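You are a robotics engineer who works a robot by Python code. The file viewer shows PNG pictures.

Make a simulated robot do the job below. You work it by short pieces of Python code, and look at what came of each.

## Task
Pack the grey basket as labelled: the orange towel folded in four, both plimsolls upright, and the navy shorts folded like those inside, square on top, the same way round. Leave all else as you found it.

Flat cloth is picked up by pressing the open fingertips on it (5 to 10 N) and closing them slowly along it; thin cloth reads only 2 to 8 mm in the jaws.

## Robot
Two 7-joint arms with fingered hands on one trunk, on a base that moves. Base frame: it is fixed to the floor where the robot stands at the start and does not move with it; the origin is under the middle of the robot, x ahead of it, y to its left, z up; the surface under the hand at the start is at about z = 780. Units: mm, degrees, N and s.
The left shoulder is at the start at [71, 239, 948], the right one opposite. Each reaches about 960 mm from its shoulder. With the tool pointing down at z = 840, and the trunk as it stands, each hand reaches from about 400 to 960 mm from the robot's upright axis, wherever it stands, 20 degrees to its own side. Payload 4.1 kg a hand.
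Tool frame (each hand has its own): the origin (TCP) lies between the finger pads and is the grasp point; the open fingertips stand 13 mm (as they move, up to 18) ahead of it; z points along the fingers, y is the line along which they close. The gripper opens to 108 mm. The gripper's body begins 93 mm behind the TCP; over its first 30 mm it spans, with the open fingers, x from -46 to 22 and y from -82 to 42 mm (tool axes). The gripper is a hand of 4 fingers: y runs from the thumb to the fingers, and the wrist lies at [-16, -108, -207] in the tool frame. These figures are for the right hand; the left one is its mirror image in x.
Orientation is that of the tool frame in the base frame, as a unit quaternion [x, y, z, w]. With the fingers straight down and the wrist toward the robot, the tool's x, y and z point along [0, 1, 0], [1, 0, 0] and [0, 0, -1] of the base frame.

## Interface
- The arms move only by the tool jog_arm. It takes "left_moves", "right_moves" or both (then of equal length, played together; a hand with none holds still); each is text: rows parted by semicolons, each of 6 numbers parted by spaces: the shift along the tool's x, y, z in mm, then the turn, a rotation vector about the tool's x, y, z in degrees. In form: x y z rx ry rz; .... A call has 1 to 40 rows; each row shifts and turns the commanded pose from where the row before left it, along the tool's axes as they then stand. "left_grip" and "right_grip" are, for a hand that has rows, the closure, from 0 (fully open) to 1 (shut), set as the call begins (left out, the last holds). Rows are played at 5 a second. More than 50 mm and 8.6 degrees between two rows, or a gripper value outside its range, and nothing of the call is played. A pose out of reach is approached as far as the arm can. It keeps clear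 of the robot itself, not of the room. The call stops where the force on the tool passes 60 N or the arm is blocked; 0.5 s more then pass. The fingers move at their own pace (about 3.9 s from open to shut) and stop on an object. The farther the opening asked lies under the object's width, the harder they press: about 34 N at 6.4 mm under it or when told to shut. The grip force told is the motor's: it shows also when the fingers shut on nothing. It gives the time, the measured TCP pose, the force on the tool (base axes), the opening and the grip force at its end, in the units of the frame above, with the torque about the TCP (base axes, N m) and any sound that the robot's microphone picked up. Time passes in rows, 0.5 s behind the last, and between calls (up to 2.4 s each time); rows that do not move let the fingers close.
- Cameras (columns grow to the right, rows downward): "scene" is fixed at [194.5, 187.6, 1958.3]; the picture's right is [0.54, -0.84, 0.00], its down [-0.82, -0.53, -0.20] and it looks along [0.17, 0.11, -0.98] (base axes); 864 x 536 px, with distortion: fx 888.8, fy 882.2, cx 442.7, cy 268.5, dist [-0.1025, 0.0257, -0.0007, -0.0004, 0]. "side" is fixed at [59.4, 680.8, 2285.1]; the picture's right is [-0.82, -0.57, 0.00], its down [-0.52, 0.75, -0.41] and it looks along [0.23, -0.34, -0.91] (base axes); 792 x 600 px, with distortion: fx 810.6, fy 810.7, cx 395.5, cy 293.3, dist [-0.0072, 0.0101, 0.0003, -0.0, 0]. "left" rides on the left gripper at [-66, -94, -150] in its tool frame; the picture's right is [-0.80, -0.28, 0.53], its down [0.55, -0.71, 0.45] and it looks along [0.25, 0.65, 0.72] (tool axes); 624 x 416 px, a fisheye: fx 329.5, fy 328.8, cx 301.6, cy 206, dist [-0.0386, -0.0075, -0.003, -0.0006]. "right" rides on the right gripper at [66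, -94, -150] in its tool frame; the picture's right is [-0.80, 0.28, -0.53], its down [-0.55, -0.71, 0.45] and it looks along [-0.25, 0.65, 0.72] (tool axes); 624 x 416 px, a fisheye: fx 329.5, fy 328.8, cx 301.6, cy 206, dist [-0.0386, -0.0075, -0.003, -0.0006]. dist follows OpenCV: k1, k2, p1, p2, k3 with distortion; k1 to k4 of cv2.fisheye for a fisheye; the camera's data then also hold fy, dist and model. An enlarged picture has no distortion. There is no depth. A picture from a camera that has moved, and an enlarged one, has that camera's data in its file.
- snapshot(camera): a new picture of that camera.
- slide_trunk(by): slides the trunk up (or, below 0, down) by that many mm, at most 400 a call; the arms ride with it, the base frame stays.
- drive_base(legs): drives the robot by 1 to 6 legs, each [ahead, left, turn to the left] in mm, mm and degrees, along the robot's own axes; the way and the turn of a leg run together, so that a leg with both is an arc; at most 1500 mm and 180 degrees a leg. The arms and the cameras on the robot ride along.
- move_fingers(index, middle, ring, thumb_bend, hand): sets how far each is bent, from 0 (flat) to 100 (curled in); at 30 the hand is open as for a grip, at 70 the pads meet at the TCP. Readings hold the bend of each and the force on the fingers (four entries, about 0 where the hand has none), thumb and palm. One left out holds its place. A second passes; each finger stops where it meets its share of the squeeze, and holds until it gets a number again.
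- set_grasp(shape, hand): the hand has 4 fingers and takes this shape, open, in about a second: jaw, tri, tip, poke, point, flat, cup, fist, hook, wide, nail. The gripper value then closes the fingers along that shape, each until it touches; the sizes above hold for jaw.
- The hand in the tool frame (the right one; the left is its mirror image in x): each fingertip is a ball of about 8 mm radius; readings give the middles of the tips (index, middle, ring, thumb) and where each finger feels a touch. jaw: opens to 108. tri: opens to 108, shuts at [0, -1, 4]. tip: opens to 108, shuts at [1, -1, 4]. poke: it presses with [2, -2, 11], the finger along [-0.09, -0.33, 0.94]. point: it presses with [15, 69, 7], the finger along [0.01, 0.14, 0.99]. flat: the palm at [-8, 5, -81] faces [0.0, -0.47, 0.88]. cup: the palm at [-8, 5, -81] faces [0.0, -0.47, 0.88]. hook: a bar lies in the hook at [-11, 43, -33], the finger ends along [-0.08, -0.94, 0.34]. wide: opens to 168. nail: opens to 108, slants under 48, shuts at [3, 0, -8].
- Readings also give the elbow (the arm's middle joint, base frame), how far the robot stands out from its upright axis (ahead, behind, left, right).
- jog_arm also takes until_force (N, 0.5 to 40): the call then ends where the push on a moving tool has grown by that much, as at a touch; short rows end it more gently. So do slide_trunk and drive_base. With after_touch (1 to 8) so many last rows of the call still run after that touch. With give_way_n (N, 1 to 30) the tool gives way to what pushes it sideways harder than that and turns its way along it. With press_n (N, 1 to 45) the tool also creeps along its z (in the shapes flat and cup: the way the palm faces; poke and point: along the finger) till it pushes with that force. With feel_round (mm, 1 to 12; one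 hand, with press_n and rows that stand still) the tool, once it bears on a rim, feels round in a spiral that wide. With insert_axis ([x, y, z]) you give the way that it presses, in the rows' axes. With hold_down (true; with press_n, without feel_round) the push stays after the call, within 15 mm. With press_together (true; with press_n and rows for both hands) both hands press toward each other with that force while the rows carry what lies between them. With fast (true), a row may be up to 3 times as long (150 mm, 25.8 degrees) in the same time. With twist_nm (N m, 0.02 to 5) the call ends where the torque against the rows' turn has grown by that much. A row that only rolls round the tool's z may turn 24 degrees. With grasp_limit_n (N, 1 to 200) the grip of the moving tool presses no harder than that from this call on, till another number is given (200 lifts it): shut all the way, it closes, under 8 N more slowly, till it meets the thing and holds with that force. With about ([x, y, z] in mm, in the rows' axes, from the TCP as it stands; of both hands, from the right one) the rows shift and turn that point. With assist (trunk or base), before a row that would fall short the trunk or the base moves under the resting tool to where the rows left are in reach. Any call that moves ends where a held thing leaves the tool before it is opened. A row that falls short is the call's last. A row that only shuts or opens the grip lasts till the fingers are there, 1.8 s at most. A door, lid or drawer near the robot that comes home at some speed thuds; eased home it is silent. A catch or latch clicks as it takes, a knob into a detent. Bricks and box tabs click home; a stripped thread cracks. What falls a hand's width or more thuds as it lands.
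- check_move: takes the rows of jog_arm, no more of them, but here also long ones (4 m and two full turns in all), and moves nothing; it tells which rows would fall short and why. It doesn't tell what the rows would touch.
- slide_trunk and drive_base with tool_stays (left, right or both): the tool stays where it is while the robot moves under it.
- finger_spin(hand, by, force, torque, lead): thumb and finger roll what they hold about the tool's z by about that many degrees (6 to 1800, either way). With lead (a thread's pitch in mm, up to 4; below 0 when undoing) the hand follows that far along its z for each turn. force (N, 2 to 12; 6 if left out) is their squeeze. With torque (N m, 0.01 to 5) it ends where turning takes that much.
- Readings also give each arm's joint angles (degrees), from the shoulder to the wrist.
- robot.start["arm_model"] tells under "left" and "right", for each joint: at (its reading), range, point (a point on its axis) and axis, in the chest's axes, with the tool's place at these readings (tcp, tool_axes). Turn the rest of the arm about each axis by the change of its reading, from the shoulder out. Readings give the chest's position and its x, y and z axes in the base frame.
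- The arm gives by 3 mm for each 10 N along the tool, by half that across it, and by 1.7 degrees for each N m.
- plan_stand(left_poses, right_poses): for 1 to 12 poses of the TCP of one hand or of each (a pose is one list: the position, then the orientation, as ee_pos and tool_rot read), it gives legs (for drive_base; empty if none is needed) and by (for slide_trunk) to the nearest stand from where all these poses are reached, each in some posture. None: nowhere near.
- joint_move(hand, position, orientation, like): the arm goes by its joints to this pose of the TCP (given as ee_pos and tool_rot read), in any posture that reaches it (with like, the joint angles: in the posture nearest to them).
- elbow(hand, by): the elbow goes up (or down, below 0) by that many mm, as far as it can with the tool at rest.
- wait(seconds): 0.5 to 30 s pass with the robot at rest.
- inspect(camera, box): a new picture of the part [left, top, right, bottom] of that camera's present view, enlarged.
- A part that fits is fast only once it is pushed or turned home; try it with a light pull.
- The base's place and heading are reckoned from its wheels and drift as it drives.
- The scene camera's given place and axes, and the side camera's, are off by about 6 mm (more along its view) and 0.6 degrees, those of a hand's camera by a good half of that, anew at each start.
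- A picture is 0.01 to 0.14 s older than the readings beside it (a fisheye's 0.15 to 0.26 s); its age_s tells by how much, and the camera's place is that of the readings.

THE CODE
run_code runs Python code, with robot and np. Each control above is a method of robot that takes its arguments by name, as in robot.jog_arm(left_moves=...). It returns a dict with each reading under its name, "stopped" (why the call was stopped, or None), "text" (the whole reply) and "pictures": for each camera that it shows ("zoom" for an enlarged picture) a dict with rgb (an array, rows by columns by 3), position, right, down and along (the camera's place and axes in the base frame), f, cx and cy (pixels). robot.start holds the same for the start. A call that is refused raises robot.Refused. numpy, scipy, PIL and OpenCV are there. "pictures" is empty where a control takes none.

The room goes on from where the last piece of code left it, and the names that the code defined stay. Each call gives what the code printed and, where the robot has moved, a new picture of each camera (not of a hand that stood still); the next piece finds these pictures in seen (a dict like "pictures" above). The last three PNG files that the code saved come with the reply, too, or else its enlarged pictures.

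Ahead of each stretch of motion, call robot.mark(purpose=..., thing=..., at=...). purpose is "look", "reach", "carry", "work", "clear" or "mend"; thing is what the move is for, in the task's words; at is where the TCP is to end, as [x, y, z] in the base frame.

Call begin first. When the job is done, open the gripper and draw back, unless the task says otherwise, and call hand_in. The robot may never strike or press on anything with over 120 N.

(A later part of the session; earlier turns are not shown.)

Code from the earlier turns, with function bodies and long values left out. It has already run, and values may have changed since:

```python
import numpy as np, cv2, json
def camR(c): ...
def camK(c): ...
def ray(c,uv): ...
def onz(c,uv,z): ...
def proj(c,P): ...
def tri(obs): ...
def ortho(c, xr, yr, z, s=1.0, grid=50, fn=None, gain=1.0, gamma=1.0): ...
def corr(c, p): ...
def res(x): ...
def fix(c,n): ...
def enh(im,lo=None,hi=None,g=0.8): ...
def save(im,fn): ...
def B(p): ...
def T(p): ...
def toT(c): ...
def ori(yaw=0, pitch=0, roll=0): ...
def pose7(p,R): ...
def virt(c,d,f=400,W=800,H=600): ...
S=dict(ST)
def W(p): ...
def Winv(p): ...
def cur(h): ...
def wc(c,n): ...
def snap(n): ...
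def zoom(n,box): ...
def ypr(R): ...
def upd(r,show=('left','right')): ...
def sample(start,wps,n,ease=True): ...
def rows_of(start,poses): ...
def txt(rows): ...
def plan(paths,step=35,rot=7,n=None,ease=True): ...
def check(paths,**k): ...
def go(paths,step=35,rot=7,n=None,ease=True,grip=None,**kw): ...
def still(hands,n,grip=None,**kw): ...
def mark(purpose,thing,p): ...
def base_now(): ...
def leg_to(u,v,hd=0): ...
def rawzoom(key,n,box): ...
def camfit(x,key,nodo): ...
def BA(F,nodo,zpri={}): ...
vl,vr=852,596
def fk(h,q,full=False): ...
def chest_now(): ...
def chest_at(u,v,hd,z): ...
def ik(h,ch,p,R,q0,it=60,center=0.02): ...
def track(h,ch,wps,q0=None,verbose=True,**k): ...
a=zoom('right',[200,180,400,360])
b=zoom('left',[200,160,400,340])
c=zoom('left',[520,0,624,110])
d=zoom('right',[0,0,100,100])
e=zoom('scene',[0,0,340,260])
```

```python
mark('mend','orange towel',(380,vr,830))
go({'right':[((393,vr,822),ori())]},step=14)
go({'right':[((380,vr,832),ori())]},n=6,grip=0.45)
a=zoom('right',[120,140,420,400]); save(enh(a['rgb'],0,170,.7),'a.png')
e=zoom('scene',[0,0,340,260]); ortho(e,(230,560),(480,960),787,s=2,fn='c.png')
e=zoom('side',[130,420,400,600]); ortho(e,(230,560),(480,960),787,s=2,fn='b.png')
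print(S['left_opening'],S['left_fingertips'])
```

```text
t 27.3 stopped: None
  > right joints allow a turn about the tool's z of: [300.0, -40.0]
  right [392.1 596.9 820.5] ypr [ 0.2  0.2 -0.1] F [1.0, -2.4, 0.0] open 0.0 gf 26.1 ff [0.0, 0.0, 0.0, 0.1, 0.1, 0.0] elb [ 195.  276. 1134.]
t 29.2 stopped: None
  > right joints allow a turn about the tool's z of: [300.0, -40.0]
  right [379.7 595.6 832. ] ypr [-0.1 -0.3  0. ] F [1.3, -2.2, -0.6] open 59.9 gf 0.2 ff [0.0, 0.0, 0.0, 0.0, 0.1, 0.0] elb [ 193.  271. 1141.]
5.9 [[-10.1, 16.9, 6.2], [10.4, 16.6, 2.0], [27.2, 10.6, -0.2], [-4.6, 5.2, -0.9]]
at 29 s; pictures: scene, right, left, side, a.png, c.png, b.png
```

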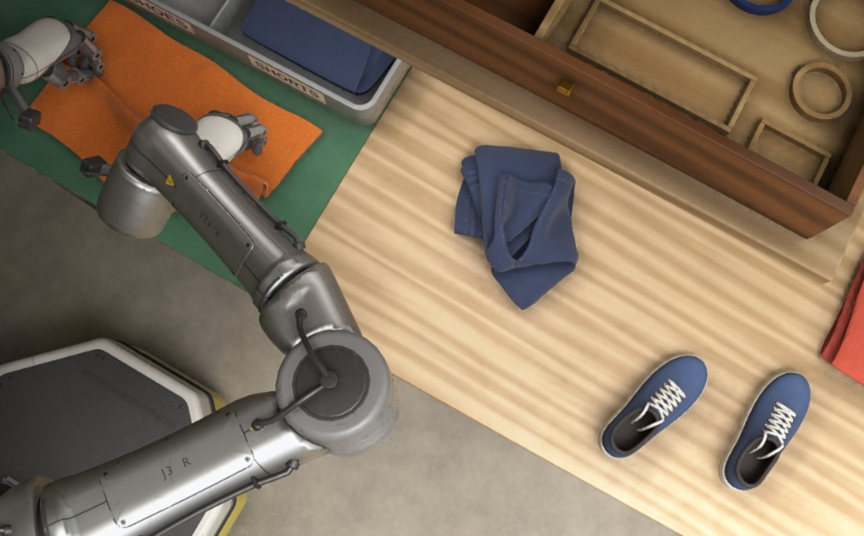

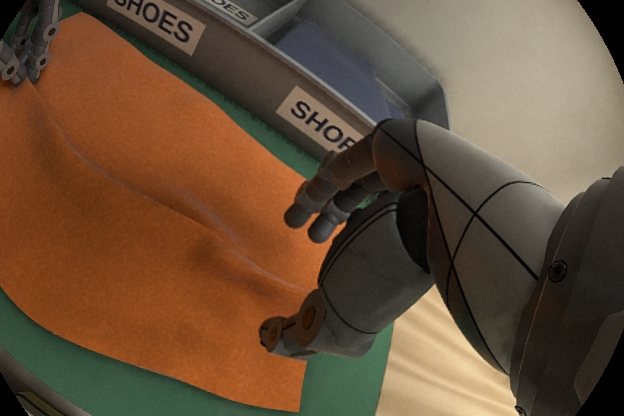

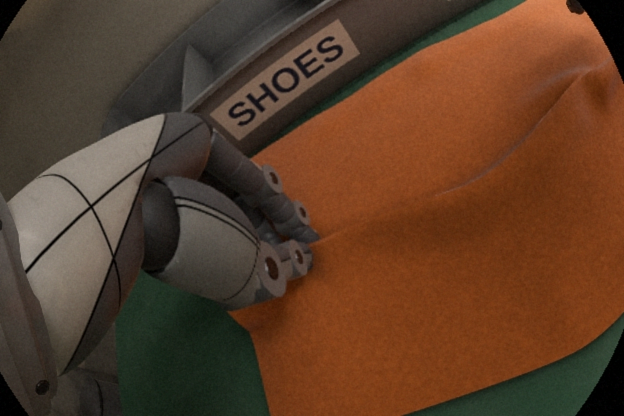

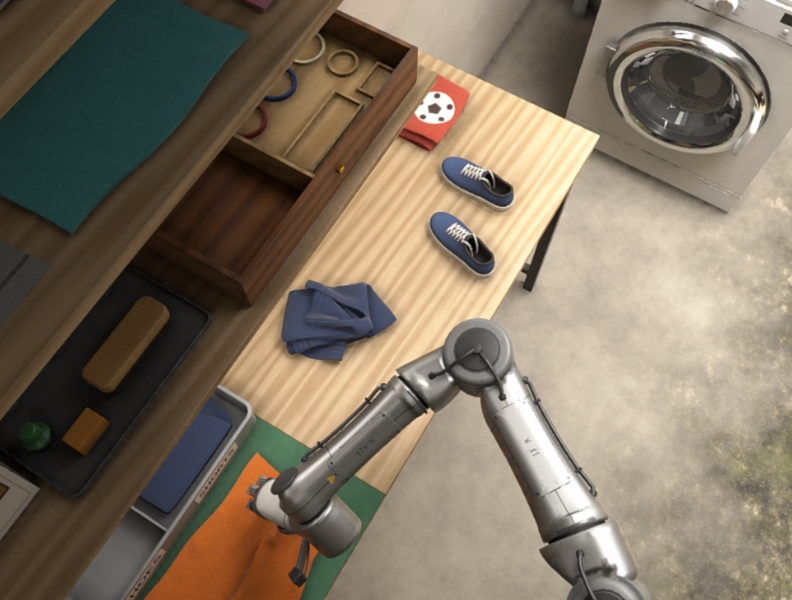

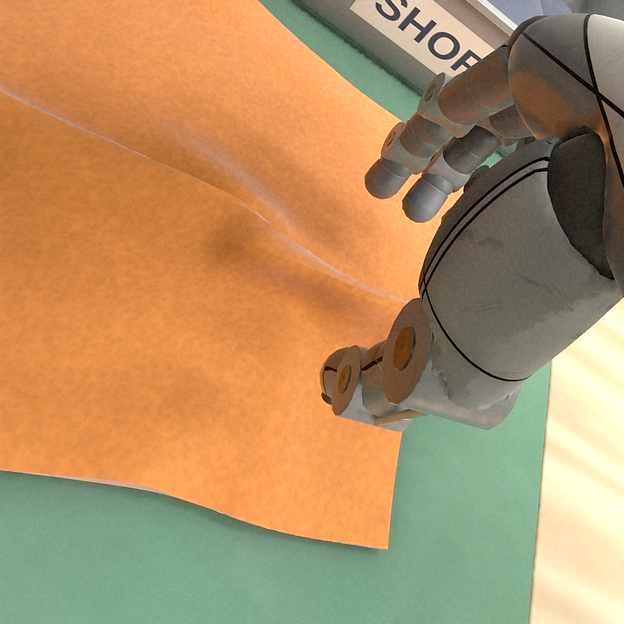

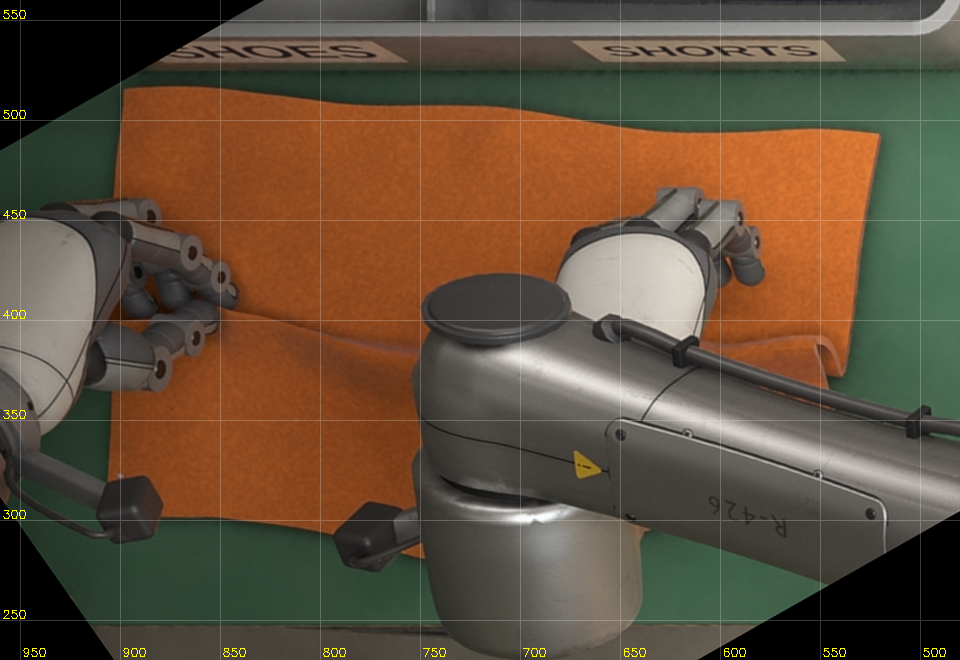

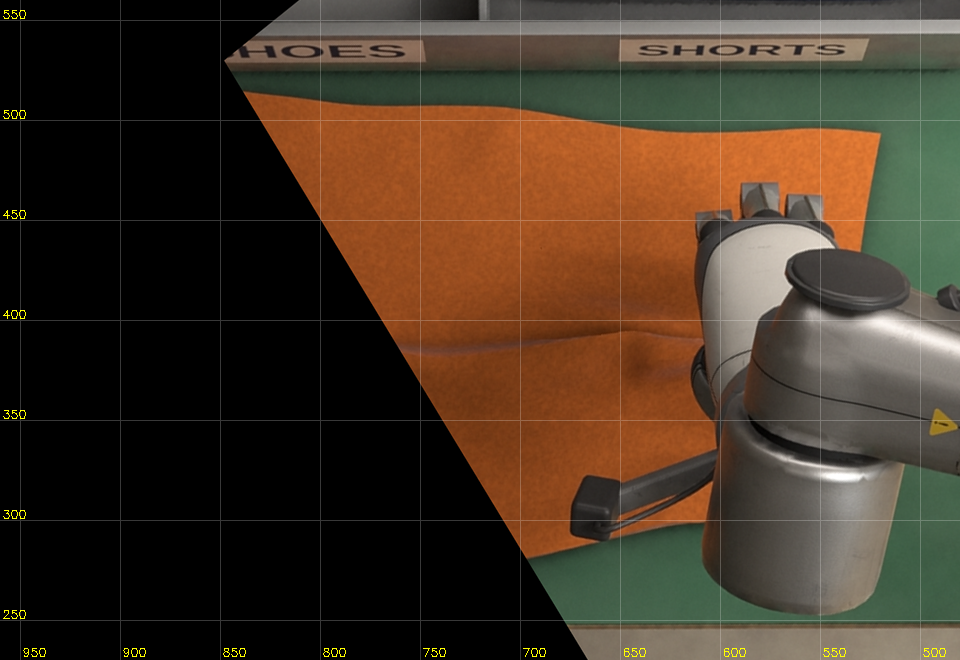

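```python
mark('mend','orange towel',(393,vr,796))
go({'right':[((392,vr,820),ori()),((393,vr,797),ori())]},n=8,grip=0.7)
a=zoom('right',[200,180,400,360])
still(['right'],12,grip=1.0,grasp_limit_n=7)
print(S['right_fingertips'],S['right_bend'])
b=zoom('right',[200,180,400,360]); save(np.hstack([enh(a['rgb'],0,170,.7),enh(b['rgb'],0,170,.7)]),'a.png')
c=zoom('left',[520,0,624,110]); save(enh(c['rgb'],0,200,.7),'b.png')
```

```text
t 31.3 stopped: None
  > right joints allow a turn about the tool's z of: [310.0, -40.0]
  right [392.7 596.5 798.4] ypr [-0.1 -0.4 -0.1] F [-1.0, -2.0, 3.7] open 32.5 gf 0.1 ff [0.0, 0.0, 0.0, 0.1, 0.1, 0.1] elb [ 197.  279. 1120.]
t 35.8 stopped: None
  > right joints allow a turn about the tool's z of: [310.0, -40.0]
  right [391.9 596.7 798.7] ypr [-0.1 -0.5  0. ] F [-3.9, -2.8, 5.1] open 0.6 gf 7.5 ff [0.1, 0.1, 0.1, 0.0, 0.0, 0.0] elb [ 196.  279. 1120.]
[[7.0, -2.8, 2.7], [-10.0, 0.7, 4.2], [-27.7, 1.1, 1.5], [-0.2, -19.5, 2.8]] [72.0, 71.0, 71.0, 62.0]
at 36 s; pictures: scene, right, side, a.png, b.png
```

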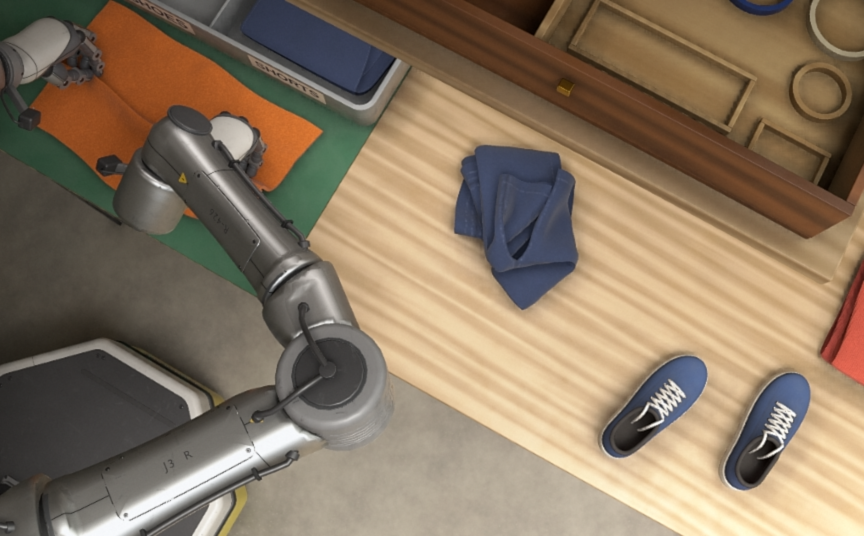

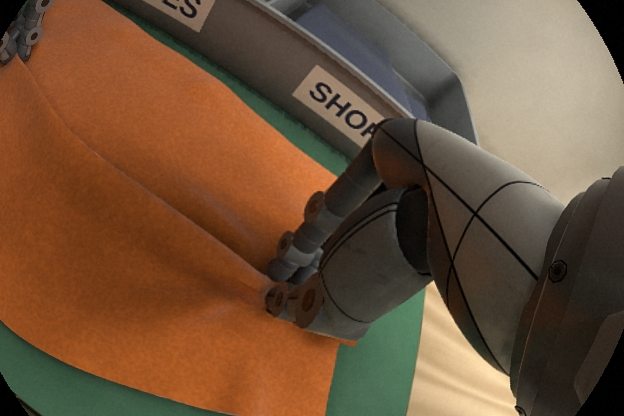

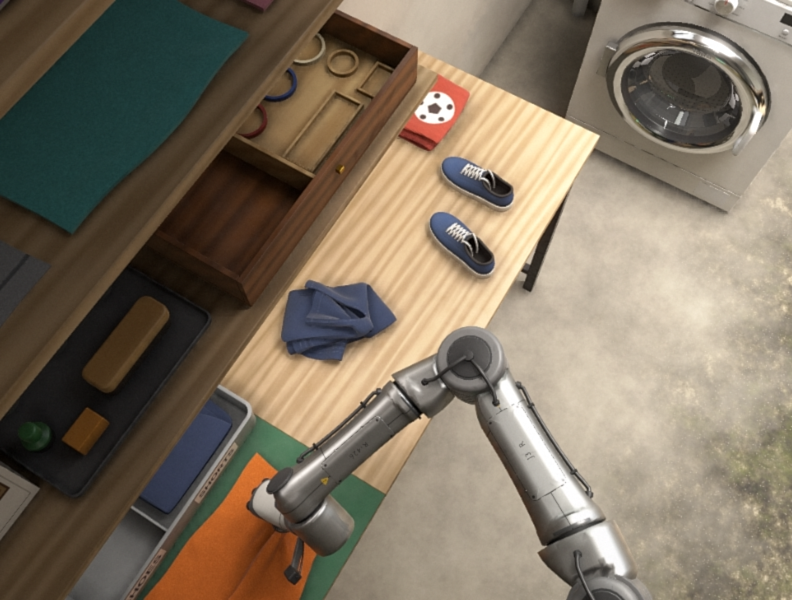

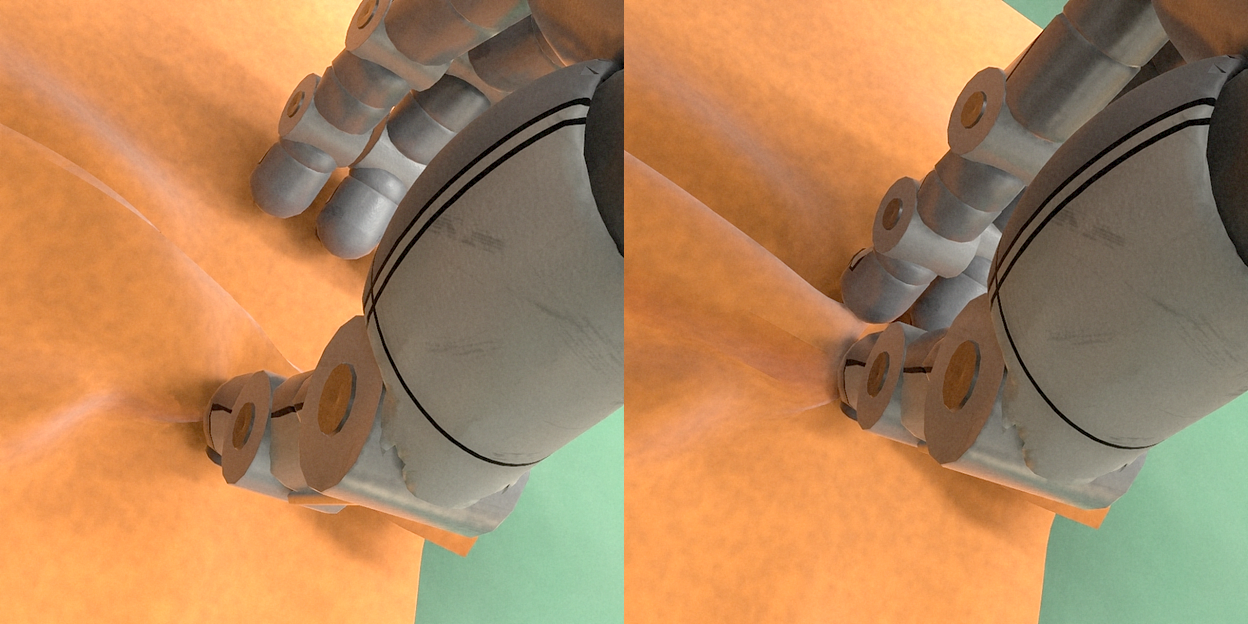

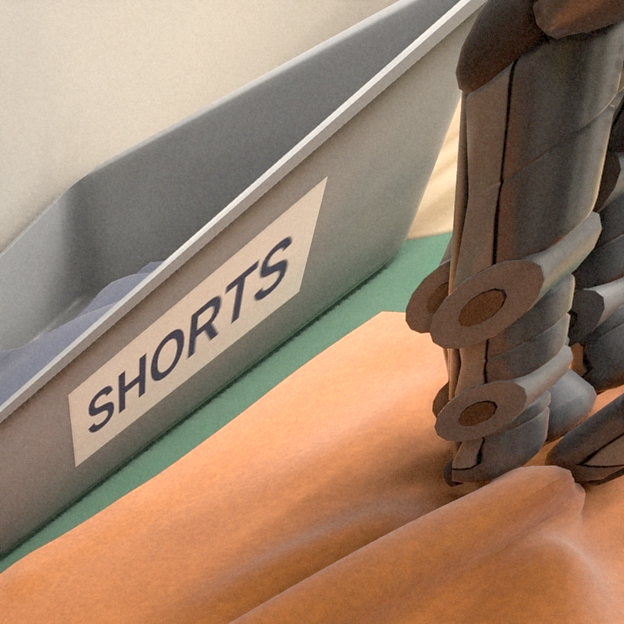

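```python
mark('work','orange towel',(397,vl,825))
go({'left':[((397,vl,825),ori())],'right':[((395,vr,825),ori())]},step=8)
a=zoom('right',[200,180,400,360]); b=zoom('left',[200,160,400,340]); c=zoom('left',[500,0,624,110]); d=zoom('right',[0,0,110,110])
save(np.hstack([enh(a['rgb'],0,170,.7),enh(b['rgb'],0,170,.7)]),'a.png'); save(np.hstack([enh(c['rgb'],0,200,.7),enh(d['rgb'],0,170,.7)]),'b.png')
print(S['left_fingertips'],S['right_fingertips'])
```

```text
t 37.0 stopped: stopped in row 5 (right hand): the held thing left the tool; the commanded pose is now the measured one
  > left joints allow a turn about the tool's z of: [250.0, -30.0]
  > right joints allow a turn about the tool's z of: [300.0, -40.0]
  > stopped in row 5 (right hand): the held thing left the tool; the commanded pose is now the measured one
  left [397.7 851.8 819.7] ypr [ 0.  -0.2  0.3] F [0.1, 0.8, 0.0] open 5.6 gf 33.7 ff [0.0, 0.0, 0.0, 0.0, 0.0, 0.0] elb [ 119. 1128.  889.]
  right [396.  595.4 820.4] ypr [-0.1  0.2  0.1] F [-1.1, -1.3, -0.1] open 0.0 gf 7.3 ff [0.1, 0.1, 0.1, 0.0, 0.0, 0.1] elb [ 195.  275. 1133.]
[[-10.1, 16.9, 6.2], [9.4, 17.3, 2.4], [27.2, 10.6, -0.2], [-4.6, 5.2, -0.9]] [[7.5, -2.4, 3.0], [-9.5, -2.7, 3.7], [-27.7, 1.1, 1.5], [0.6, -12.1, 1.0]]
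at 37 s; pictures: scene, right, left, side, a.png, b.png
```

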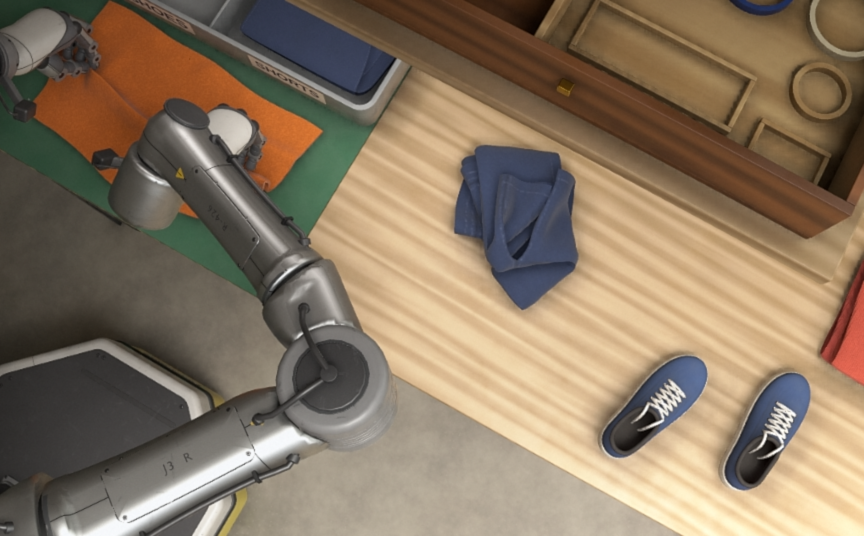

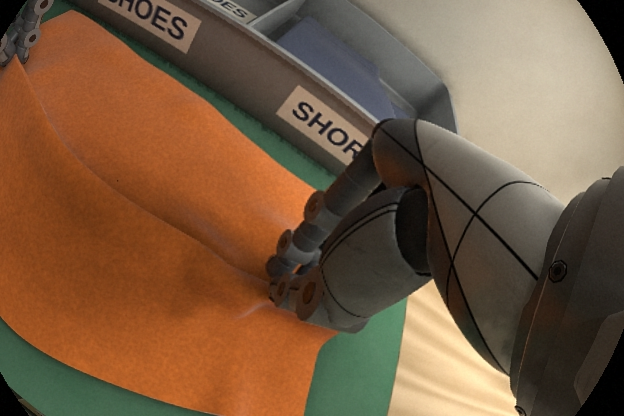

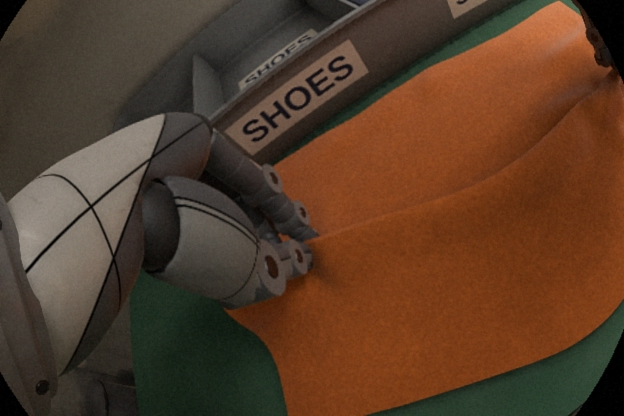

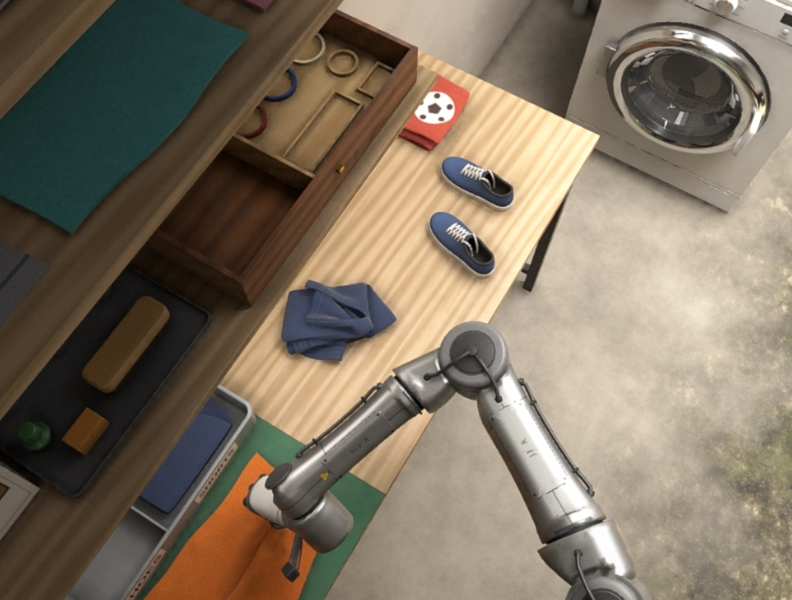

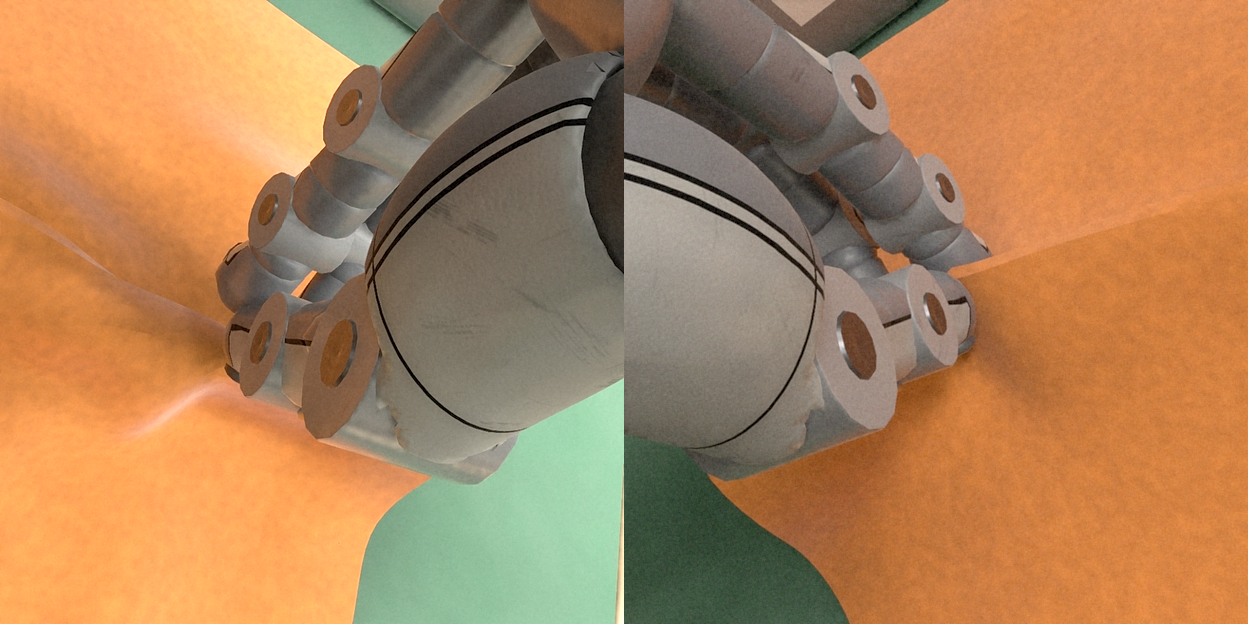

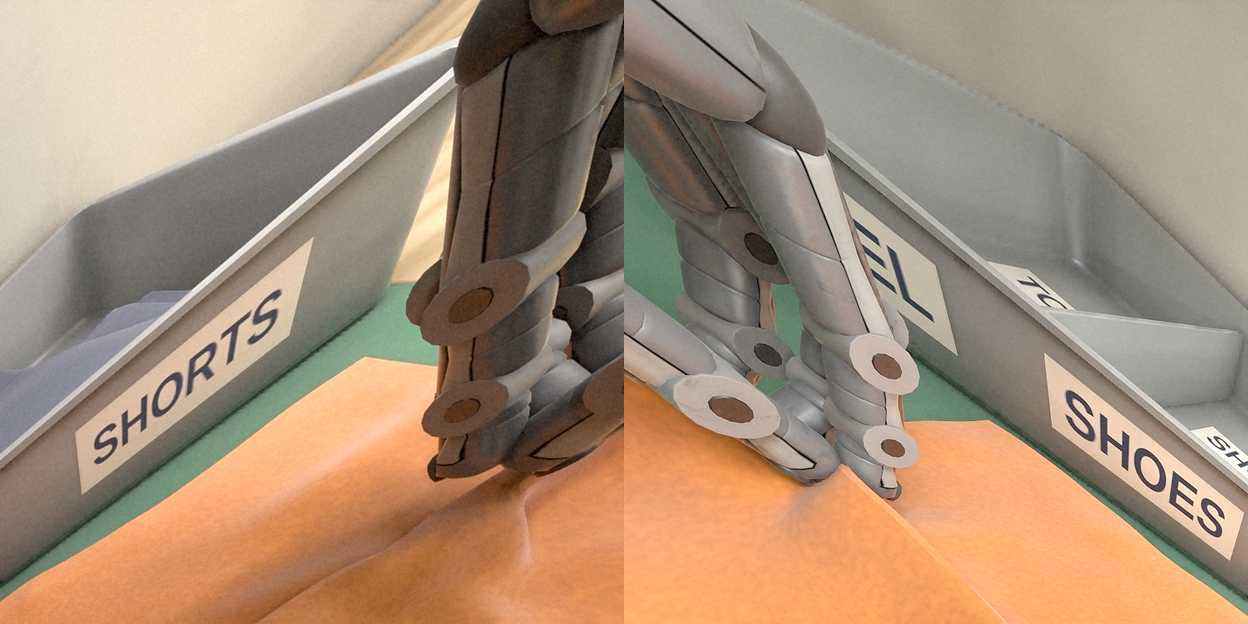

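```python
mark('mend','orange towel',(394,vr,796))
go({'right':[((394,vr,828),ori())]},n=4,grip=0.4,grasp_limit_n=15)
a=zoom('right',[120,140,420,400]); 
go({'right':[((394,vr,801),ori())]},step=10)
b=zoom('right',[120,140,420,400]); save(np.hstack([enh(a['rgb'],0,170,.7),enh(b['rgb'],0,170,.7)]),'a.png')
e=zoom('side',[130,420,400,600]); ortho(e,(230,560),(480,860),787,s=2,fn='b.png')
c=zoom('left',[500,0,624,130]); save(enh(c['rgb'],0,200,.7),'c.png')
```

```text
t 38.3 stopped: None
  > right joints allow a turn about the tool's z of: [300.0, -40.0]
  right [393.6 595.7 828. ] ypr [-0.1  0.2  0.1] F [0.2, -2.6, -1.0] open 65.2 gf 0.3 ff [0.1, 0.0, 0.0, 0.1, 0.0, 0.0] elb [ 194.  274. 1138.]
t 39.6 stopped: None
  > right joints allow a turn about the tool's z of: [310.0, -40.0]
  right [393.7 596.5 801.4] ypr [-0.1 -0.3 -0.2] F [0.5, -3.3, 0.1] open 65.2 gf 0.1 ff [0.1, 0.0, 0.1, 0.0, 0.1, 0.1] elb [ 197.  279. 1122.]
at 40 s; pictures: scene, right, side, a.png, b.png, c.png
```

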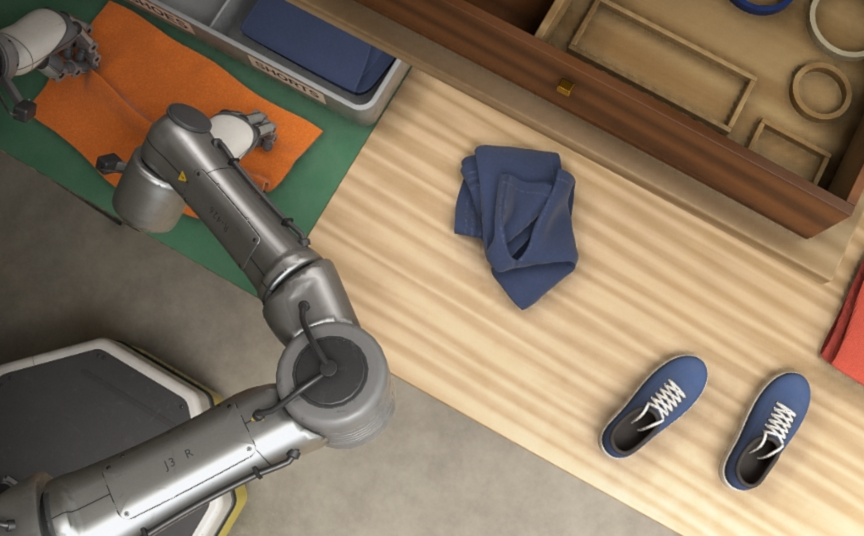

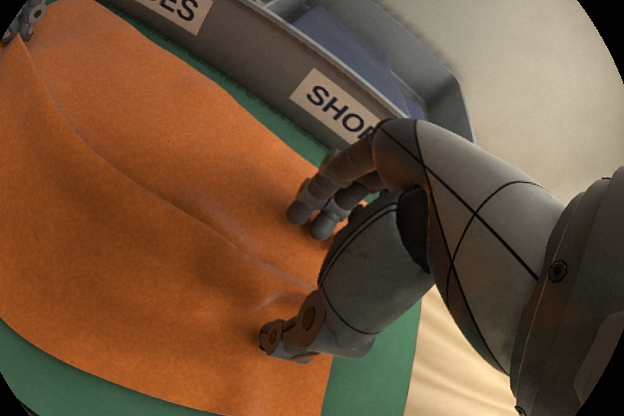

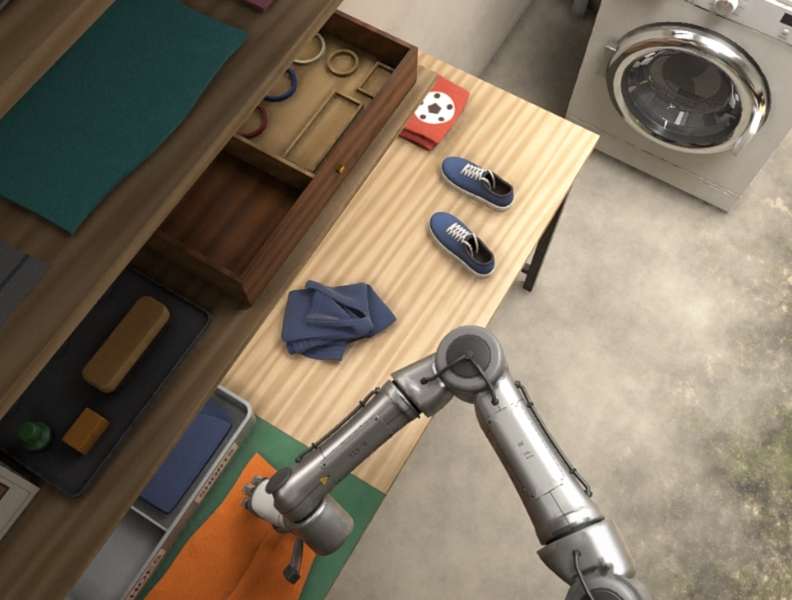

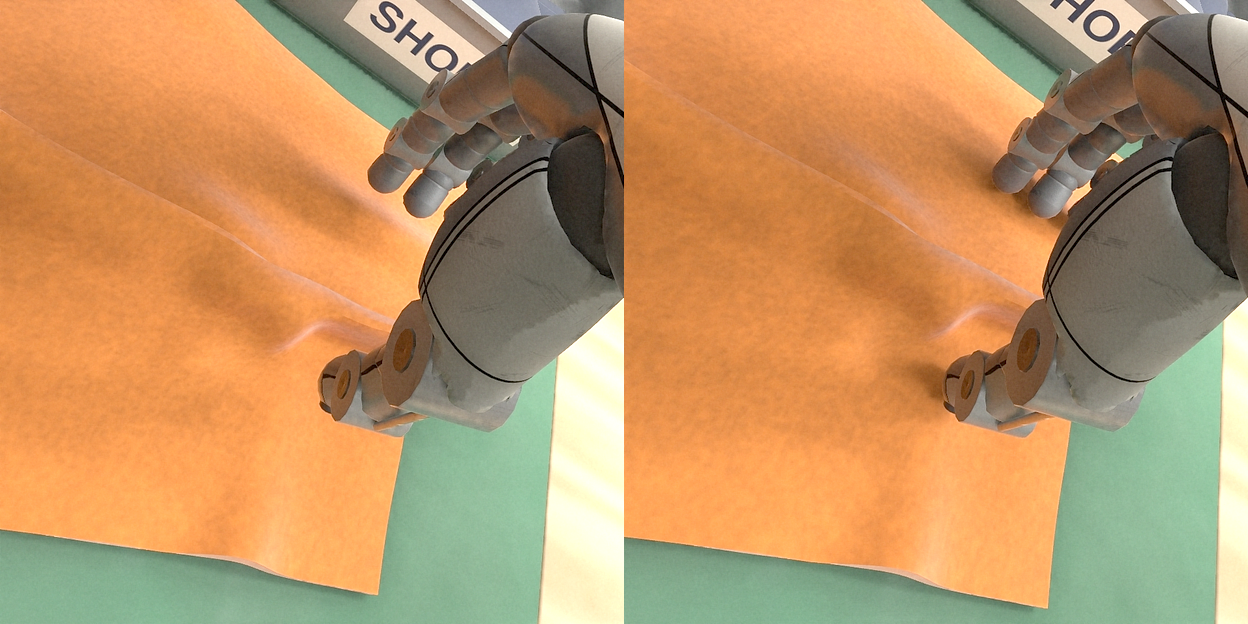

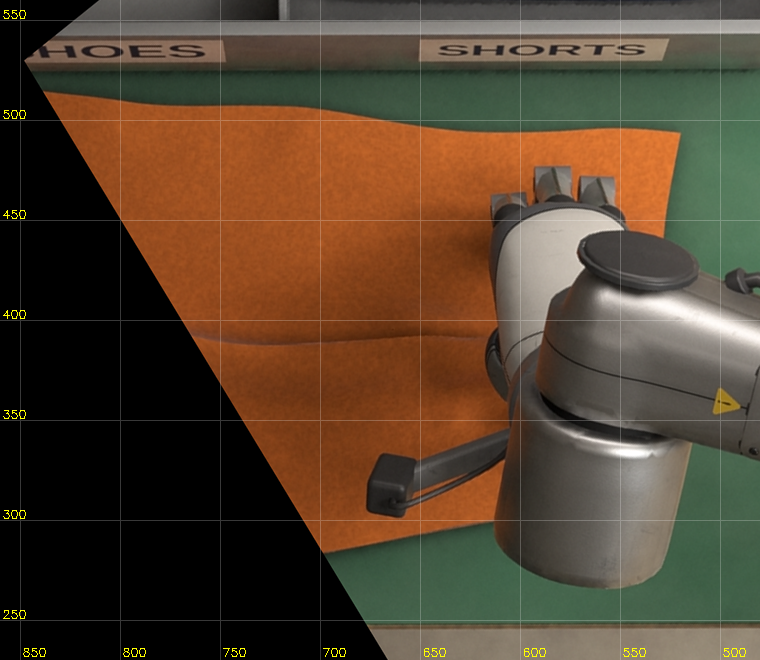

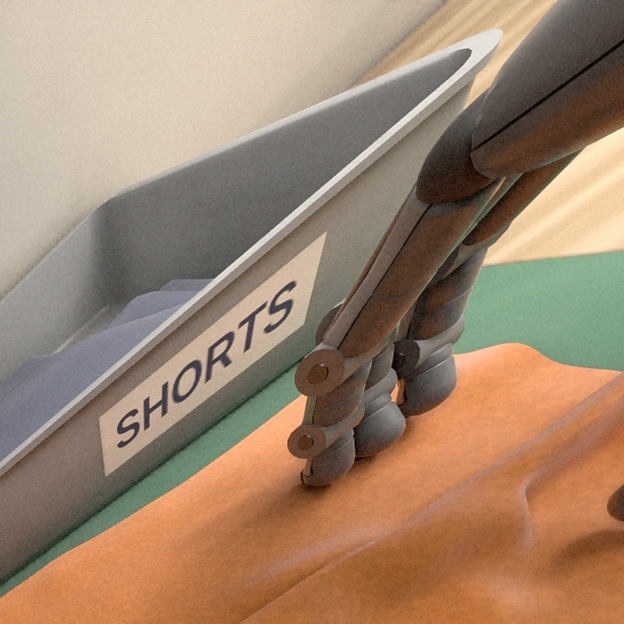

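```python
still(['right'],6,press_n=6)
still(['right'],8,grip=1.0,press_n=6,grasp_limit_n=15)
print(S['right_fingertips'],S['right_bend'])
b=zoom('right',[200,180,400,360]); c=zoom('left',[520,0,624,130]); save(np.hstack([enh(b['rgb'],0,170,.7),enh(c['rgb'],0,200,.7)]),'a.png')
e=zoom('scene',[0,0,340,260]); ortho(e,(230,560),(480,960),787,s=2,fn='c.png')
```

```text
t 41.3 stopped: None
  > right joints allow a turn about the tool's z of: [310.0, -40.0]
  right [394.7 596.1 795.5] ypr [-0.1  0.1 -0.2] F [-0.8, -1.5, 6.8] open 64.7 gf 0.1 ff [0.1, 0.0, 0.1, 0.1, 0.0, 0.0] elb [ 197.  279. 1118.]
t 46.4 stopped: None
  > right joints allow a turn about the tool's z of: [310.0, -40.0]
  right [396.6 596.6 794.8] ypr [ 0.1  0.6 -0.2] F [3.0, -1.8, 6.3] open 24.6 gf 15.4 ff [0.0, 0.0, 0.0, 0.0, 0.1, 0.0] elb [ 197.  279. 1117.]
[[8.1, 22.7, 4.1], [-10.7, 28.3, 4.4], [-27.9, 20.7, 0.0], [3.2, 1.1, -1.1]] [59.0, 55.0, 62.0, 79.0]
at 47 s; pictures: scene, right, side, a.png, c.png
```

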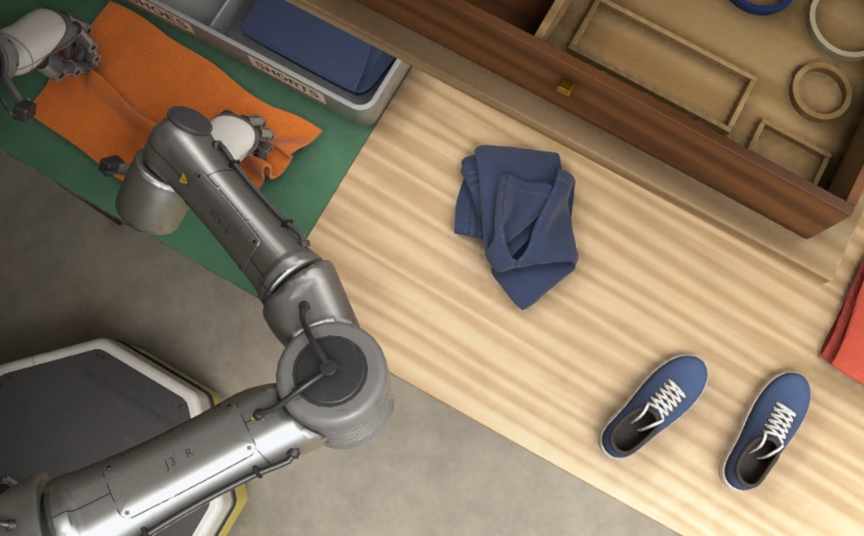

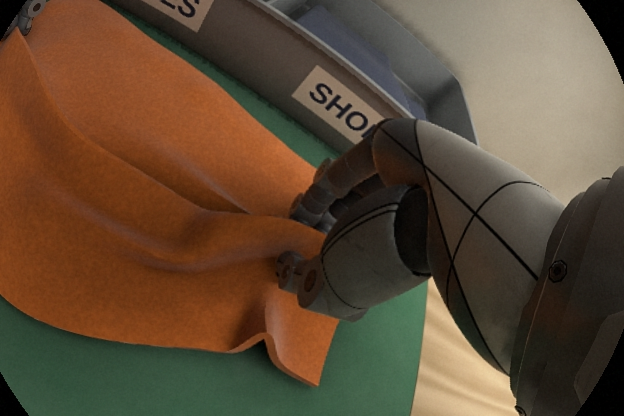

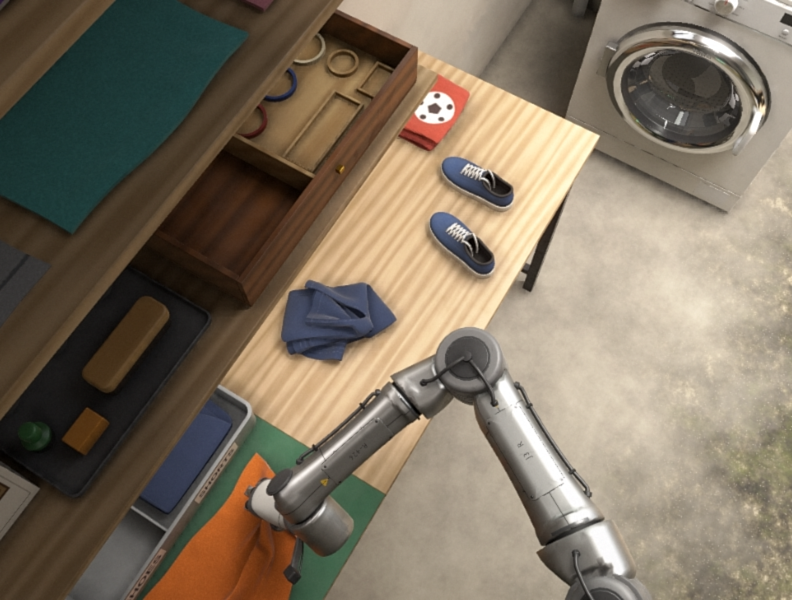

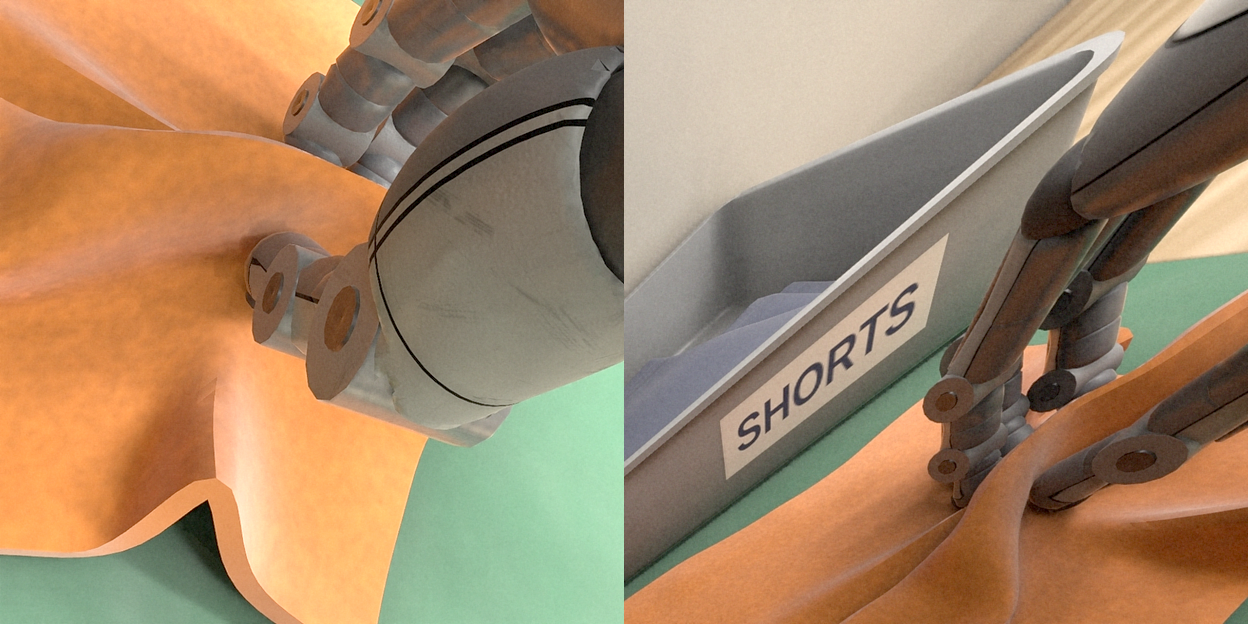

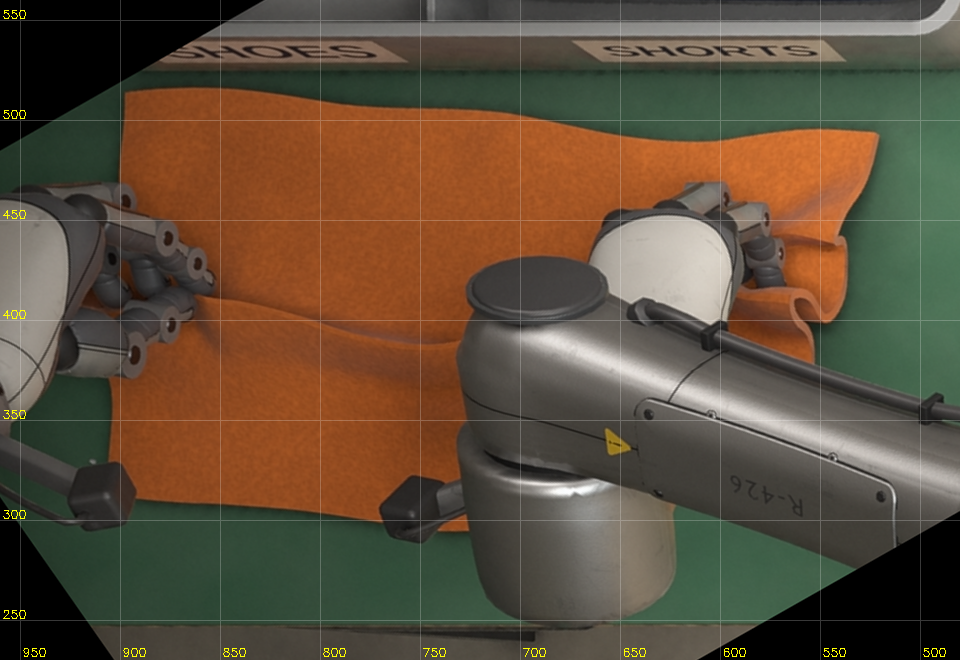

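```python
mark('work','orange towel',(445,vl,915))
go({'left':[((400,vl,835),ori()),((420,vl,890),ori()),((440,vl,920),ori())],'right':[((396,vr,825),ori()),((412,vr,880),ori()),((432,vr,910),ori())]},step=11)
print(S['left_fingertips'],S['right_fingertips'])
e=zoom('scene',[0,0,340,260]); save(e['rgb'],'c.png')
```

```text
t 50.2 stopped: None
  > left joints allow a turn about the tool's z of: [230.0, -100.0]
  > right joints allow a turn about the tool's z of: [310.0, -40.0]
  left [440.5 852.  920.6] ypr [ 0.  -0.  -0.2] F [-0.8, 1.2, 0.9] open 5.6 gf 34.3 ff [0.1, 0.1, 0.0, 0.1, 0.1, 0.1] elb [ 173. 1109.  943.]
  right [431.4 595.4 905.3] ypr [ 0.  -0.9  0.1] F [1.5, -1.5, -1.9] open 23.0 gf 14.9 ff [0.0, 0.0, 0.0, 0.1, 0.0, 0.1] elb [ 195.  278. 1179.]
[[-10.1, 16.9, 6.2], [9.4, 17.3, 2.4], [27.2, 10.6, -0.2], [-4.6, 5.2, -0.9]] [[7.9, 23.1, 3.6], [-9.6, 26.2, 3.9], [-27.3, 17.9, 0.5], [3.2, 1.1, -1.1]]
at 51 s; pictures: scene, right, left, side, c.png
```

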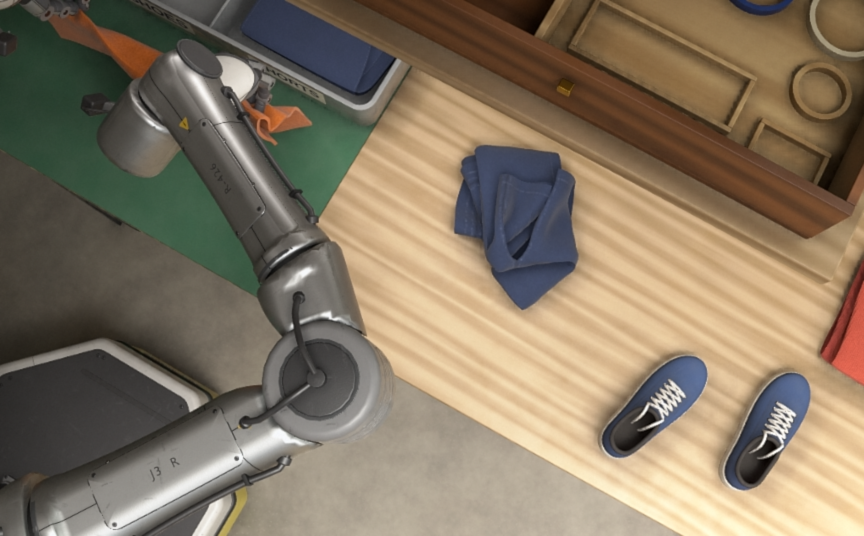

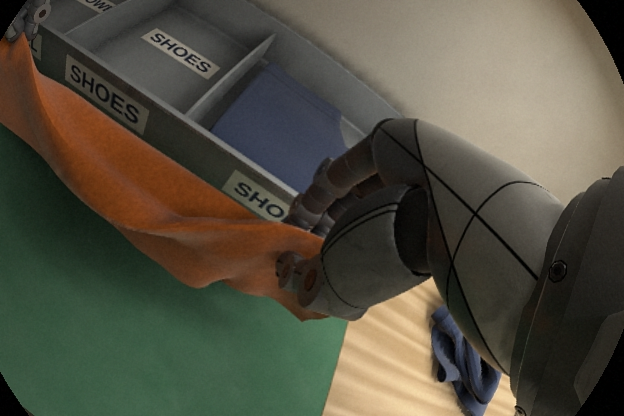

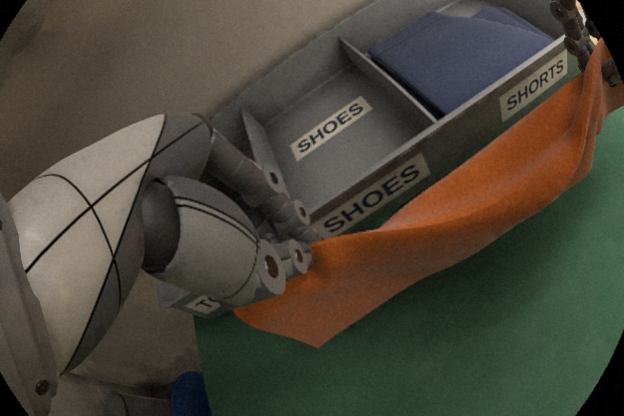

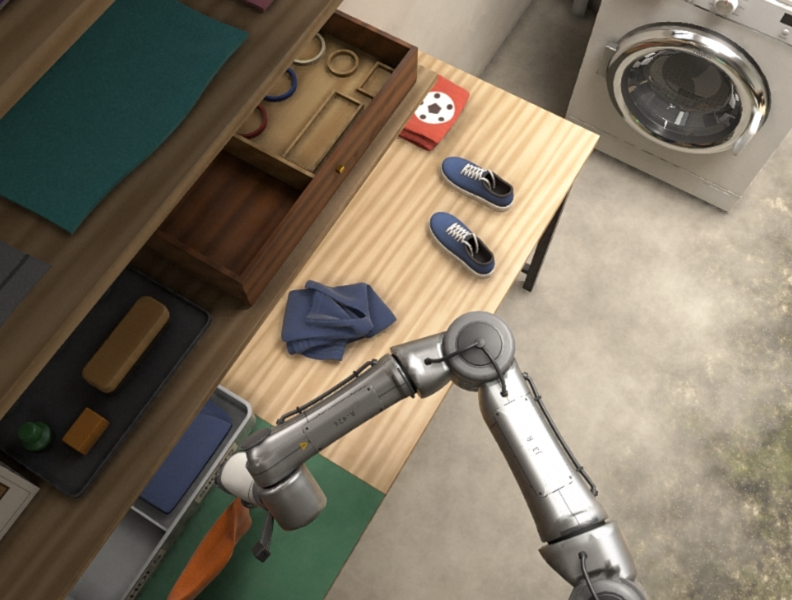

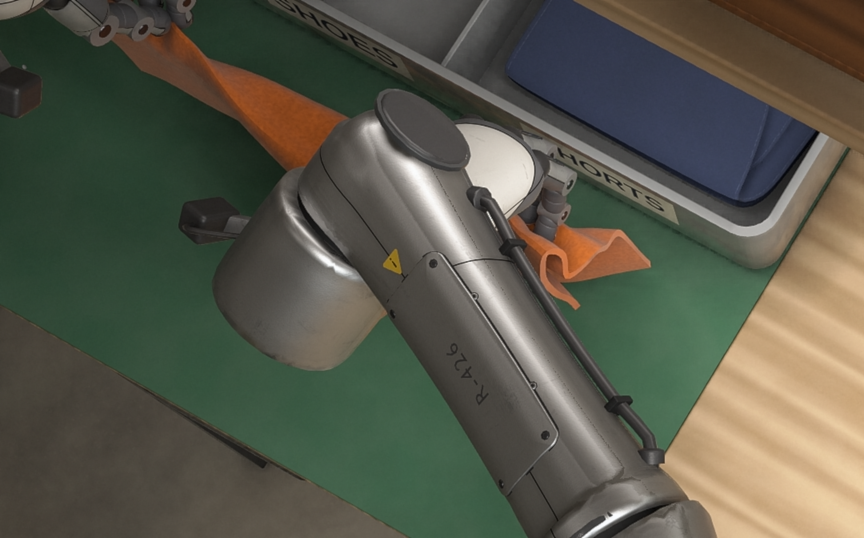

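```python
m1=zoom('left',[350,0,570,130]); m2=zoom('right',[195,50,365,210]); MV=[m1,m2]
save(np.hstack([enh(m1['rgb'],10,130,.9),enh(m2['rgb'],10,130,.9)]),'a.png')
a=ortho(m1,(530,790),(450,740),818,s=2.4); b=ortho(m2,(530,790),(450,740),818,s=2.4)
save(enh(np.hstack([a,b]),10,140,.9),'b.png')
t1=zoom('left',[220,30,624,380]); t2=zoom('right',[0,20,360,340])
save(np.hstack([enh(t1['rgb'],0,170,.7),enh(t2['rgb'],0,170,.7)]),'c.png')
```

```text
at 51 s; pictures: a.png, b.png, c.png
```

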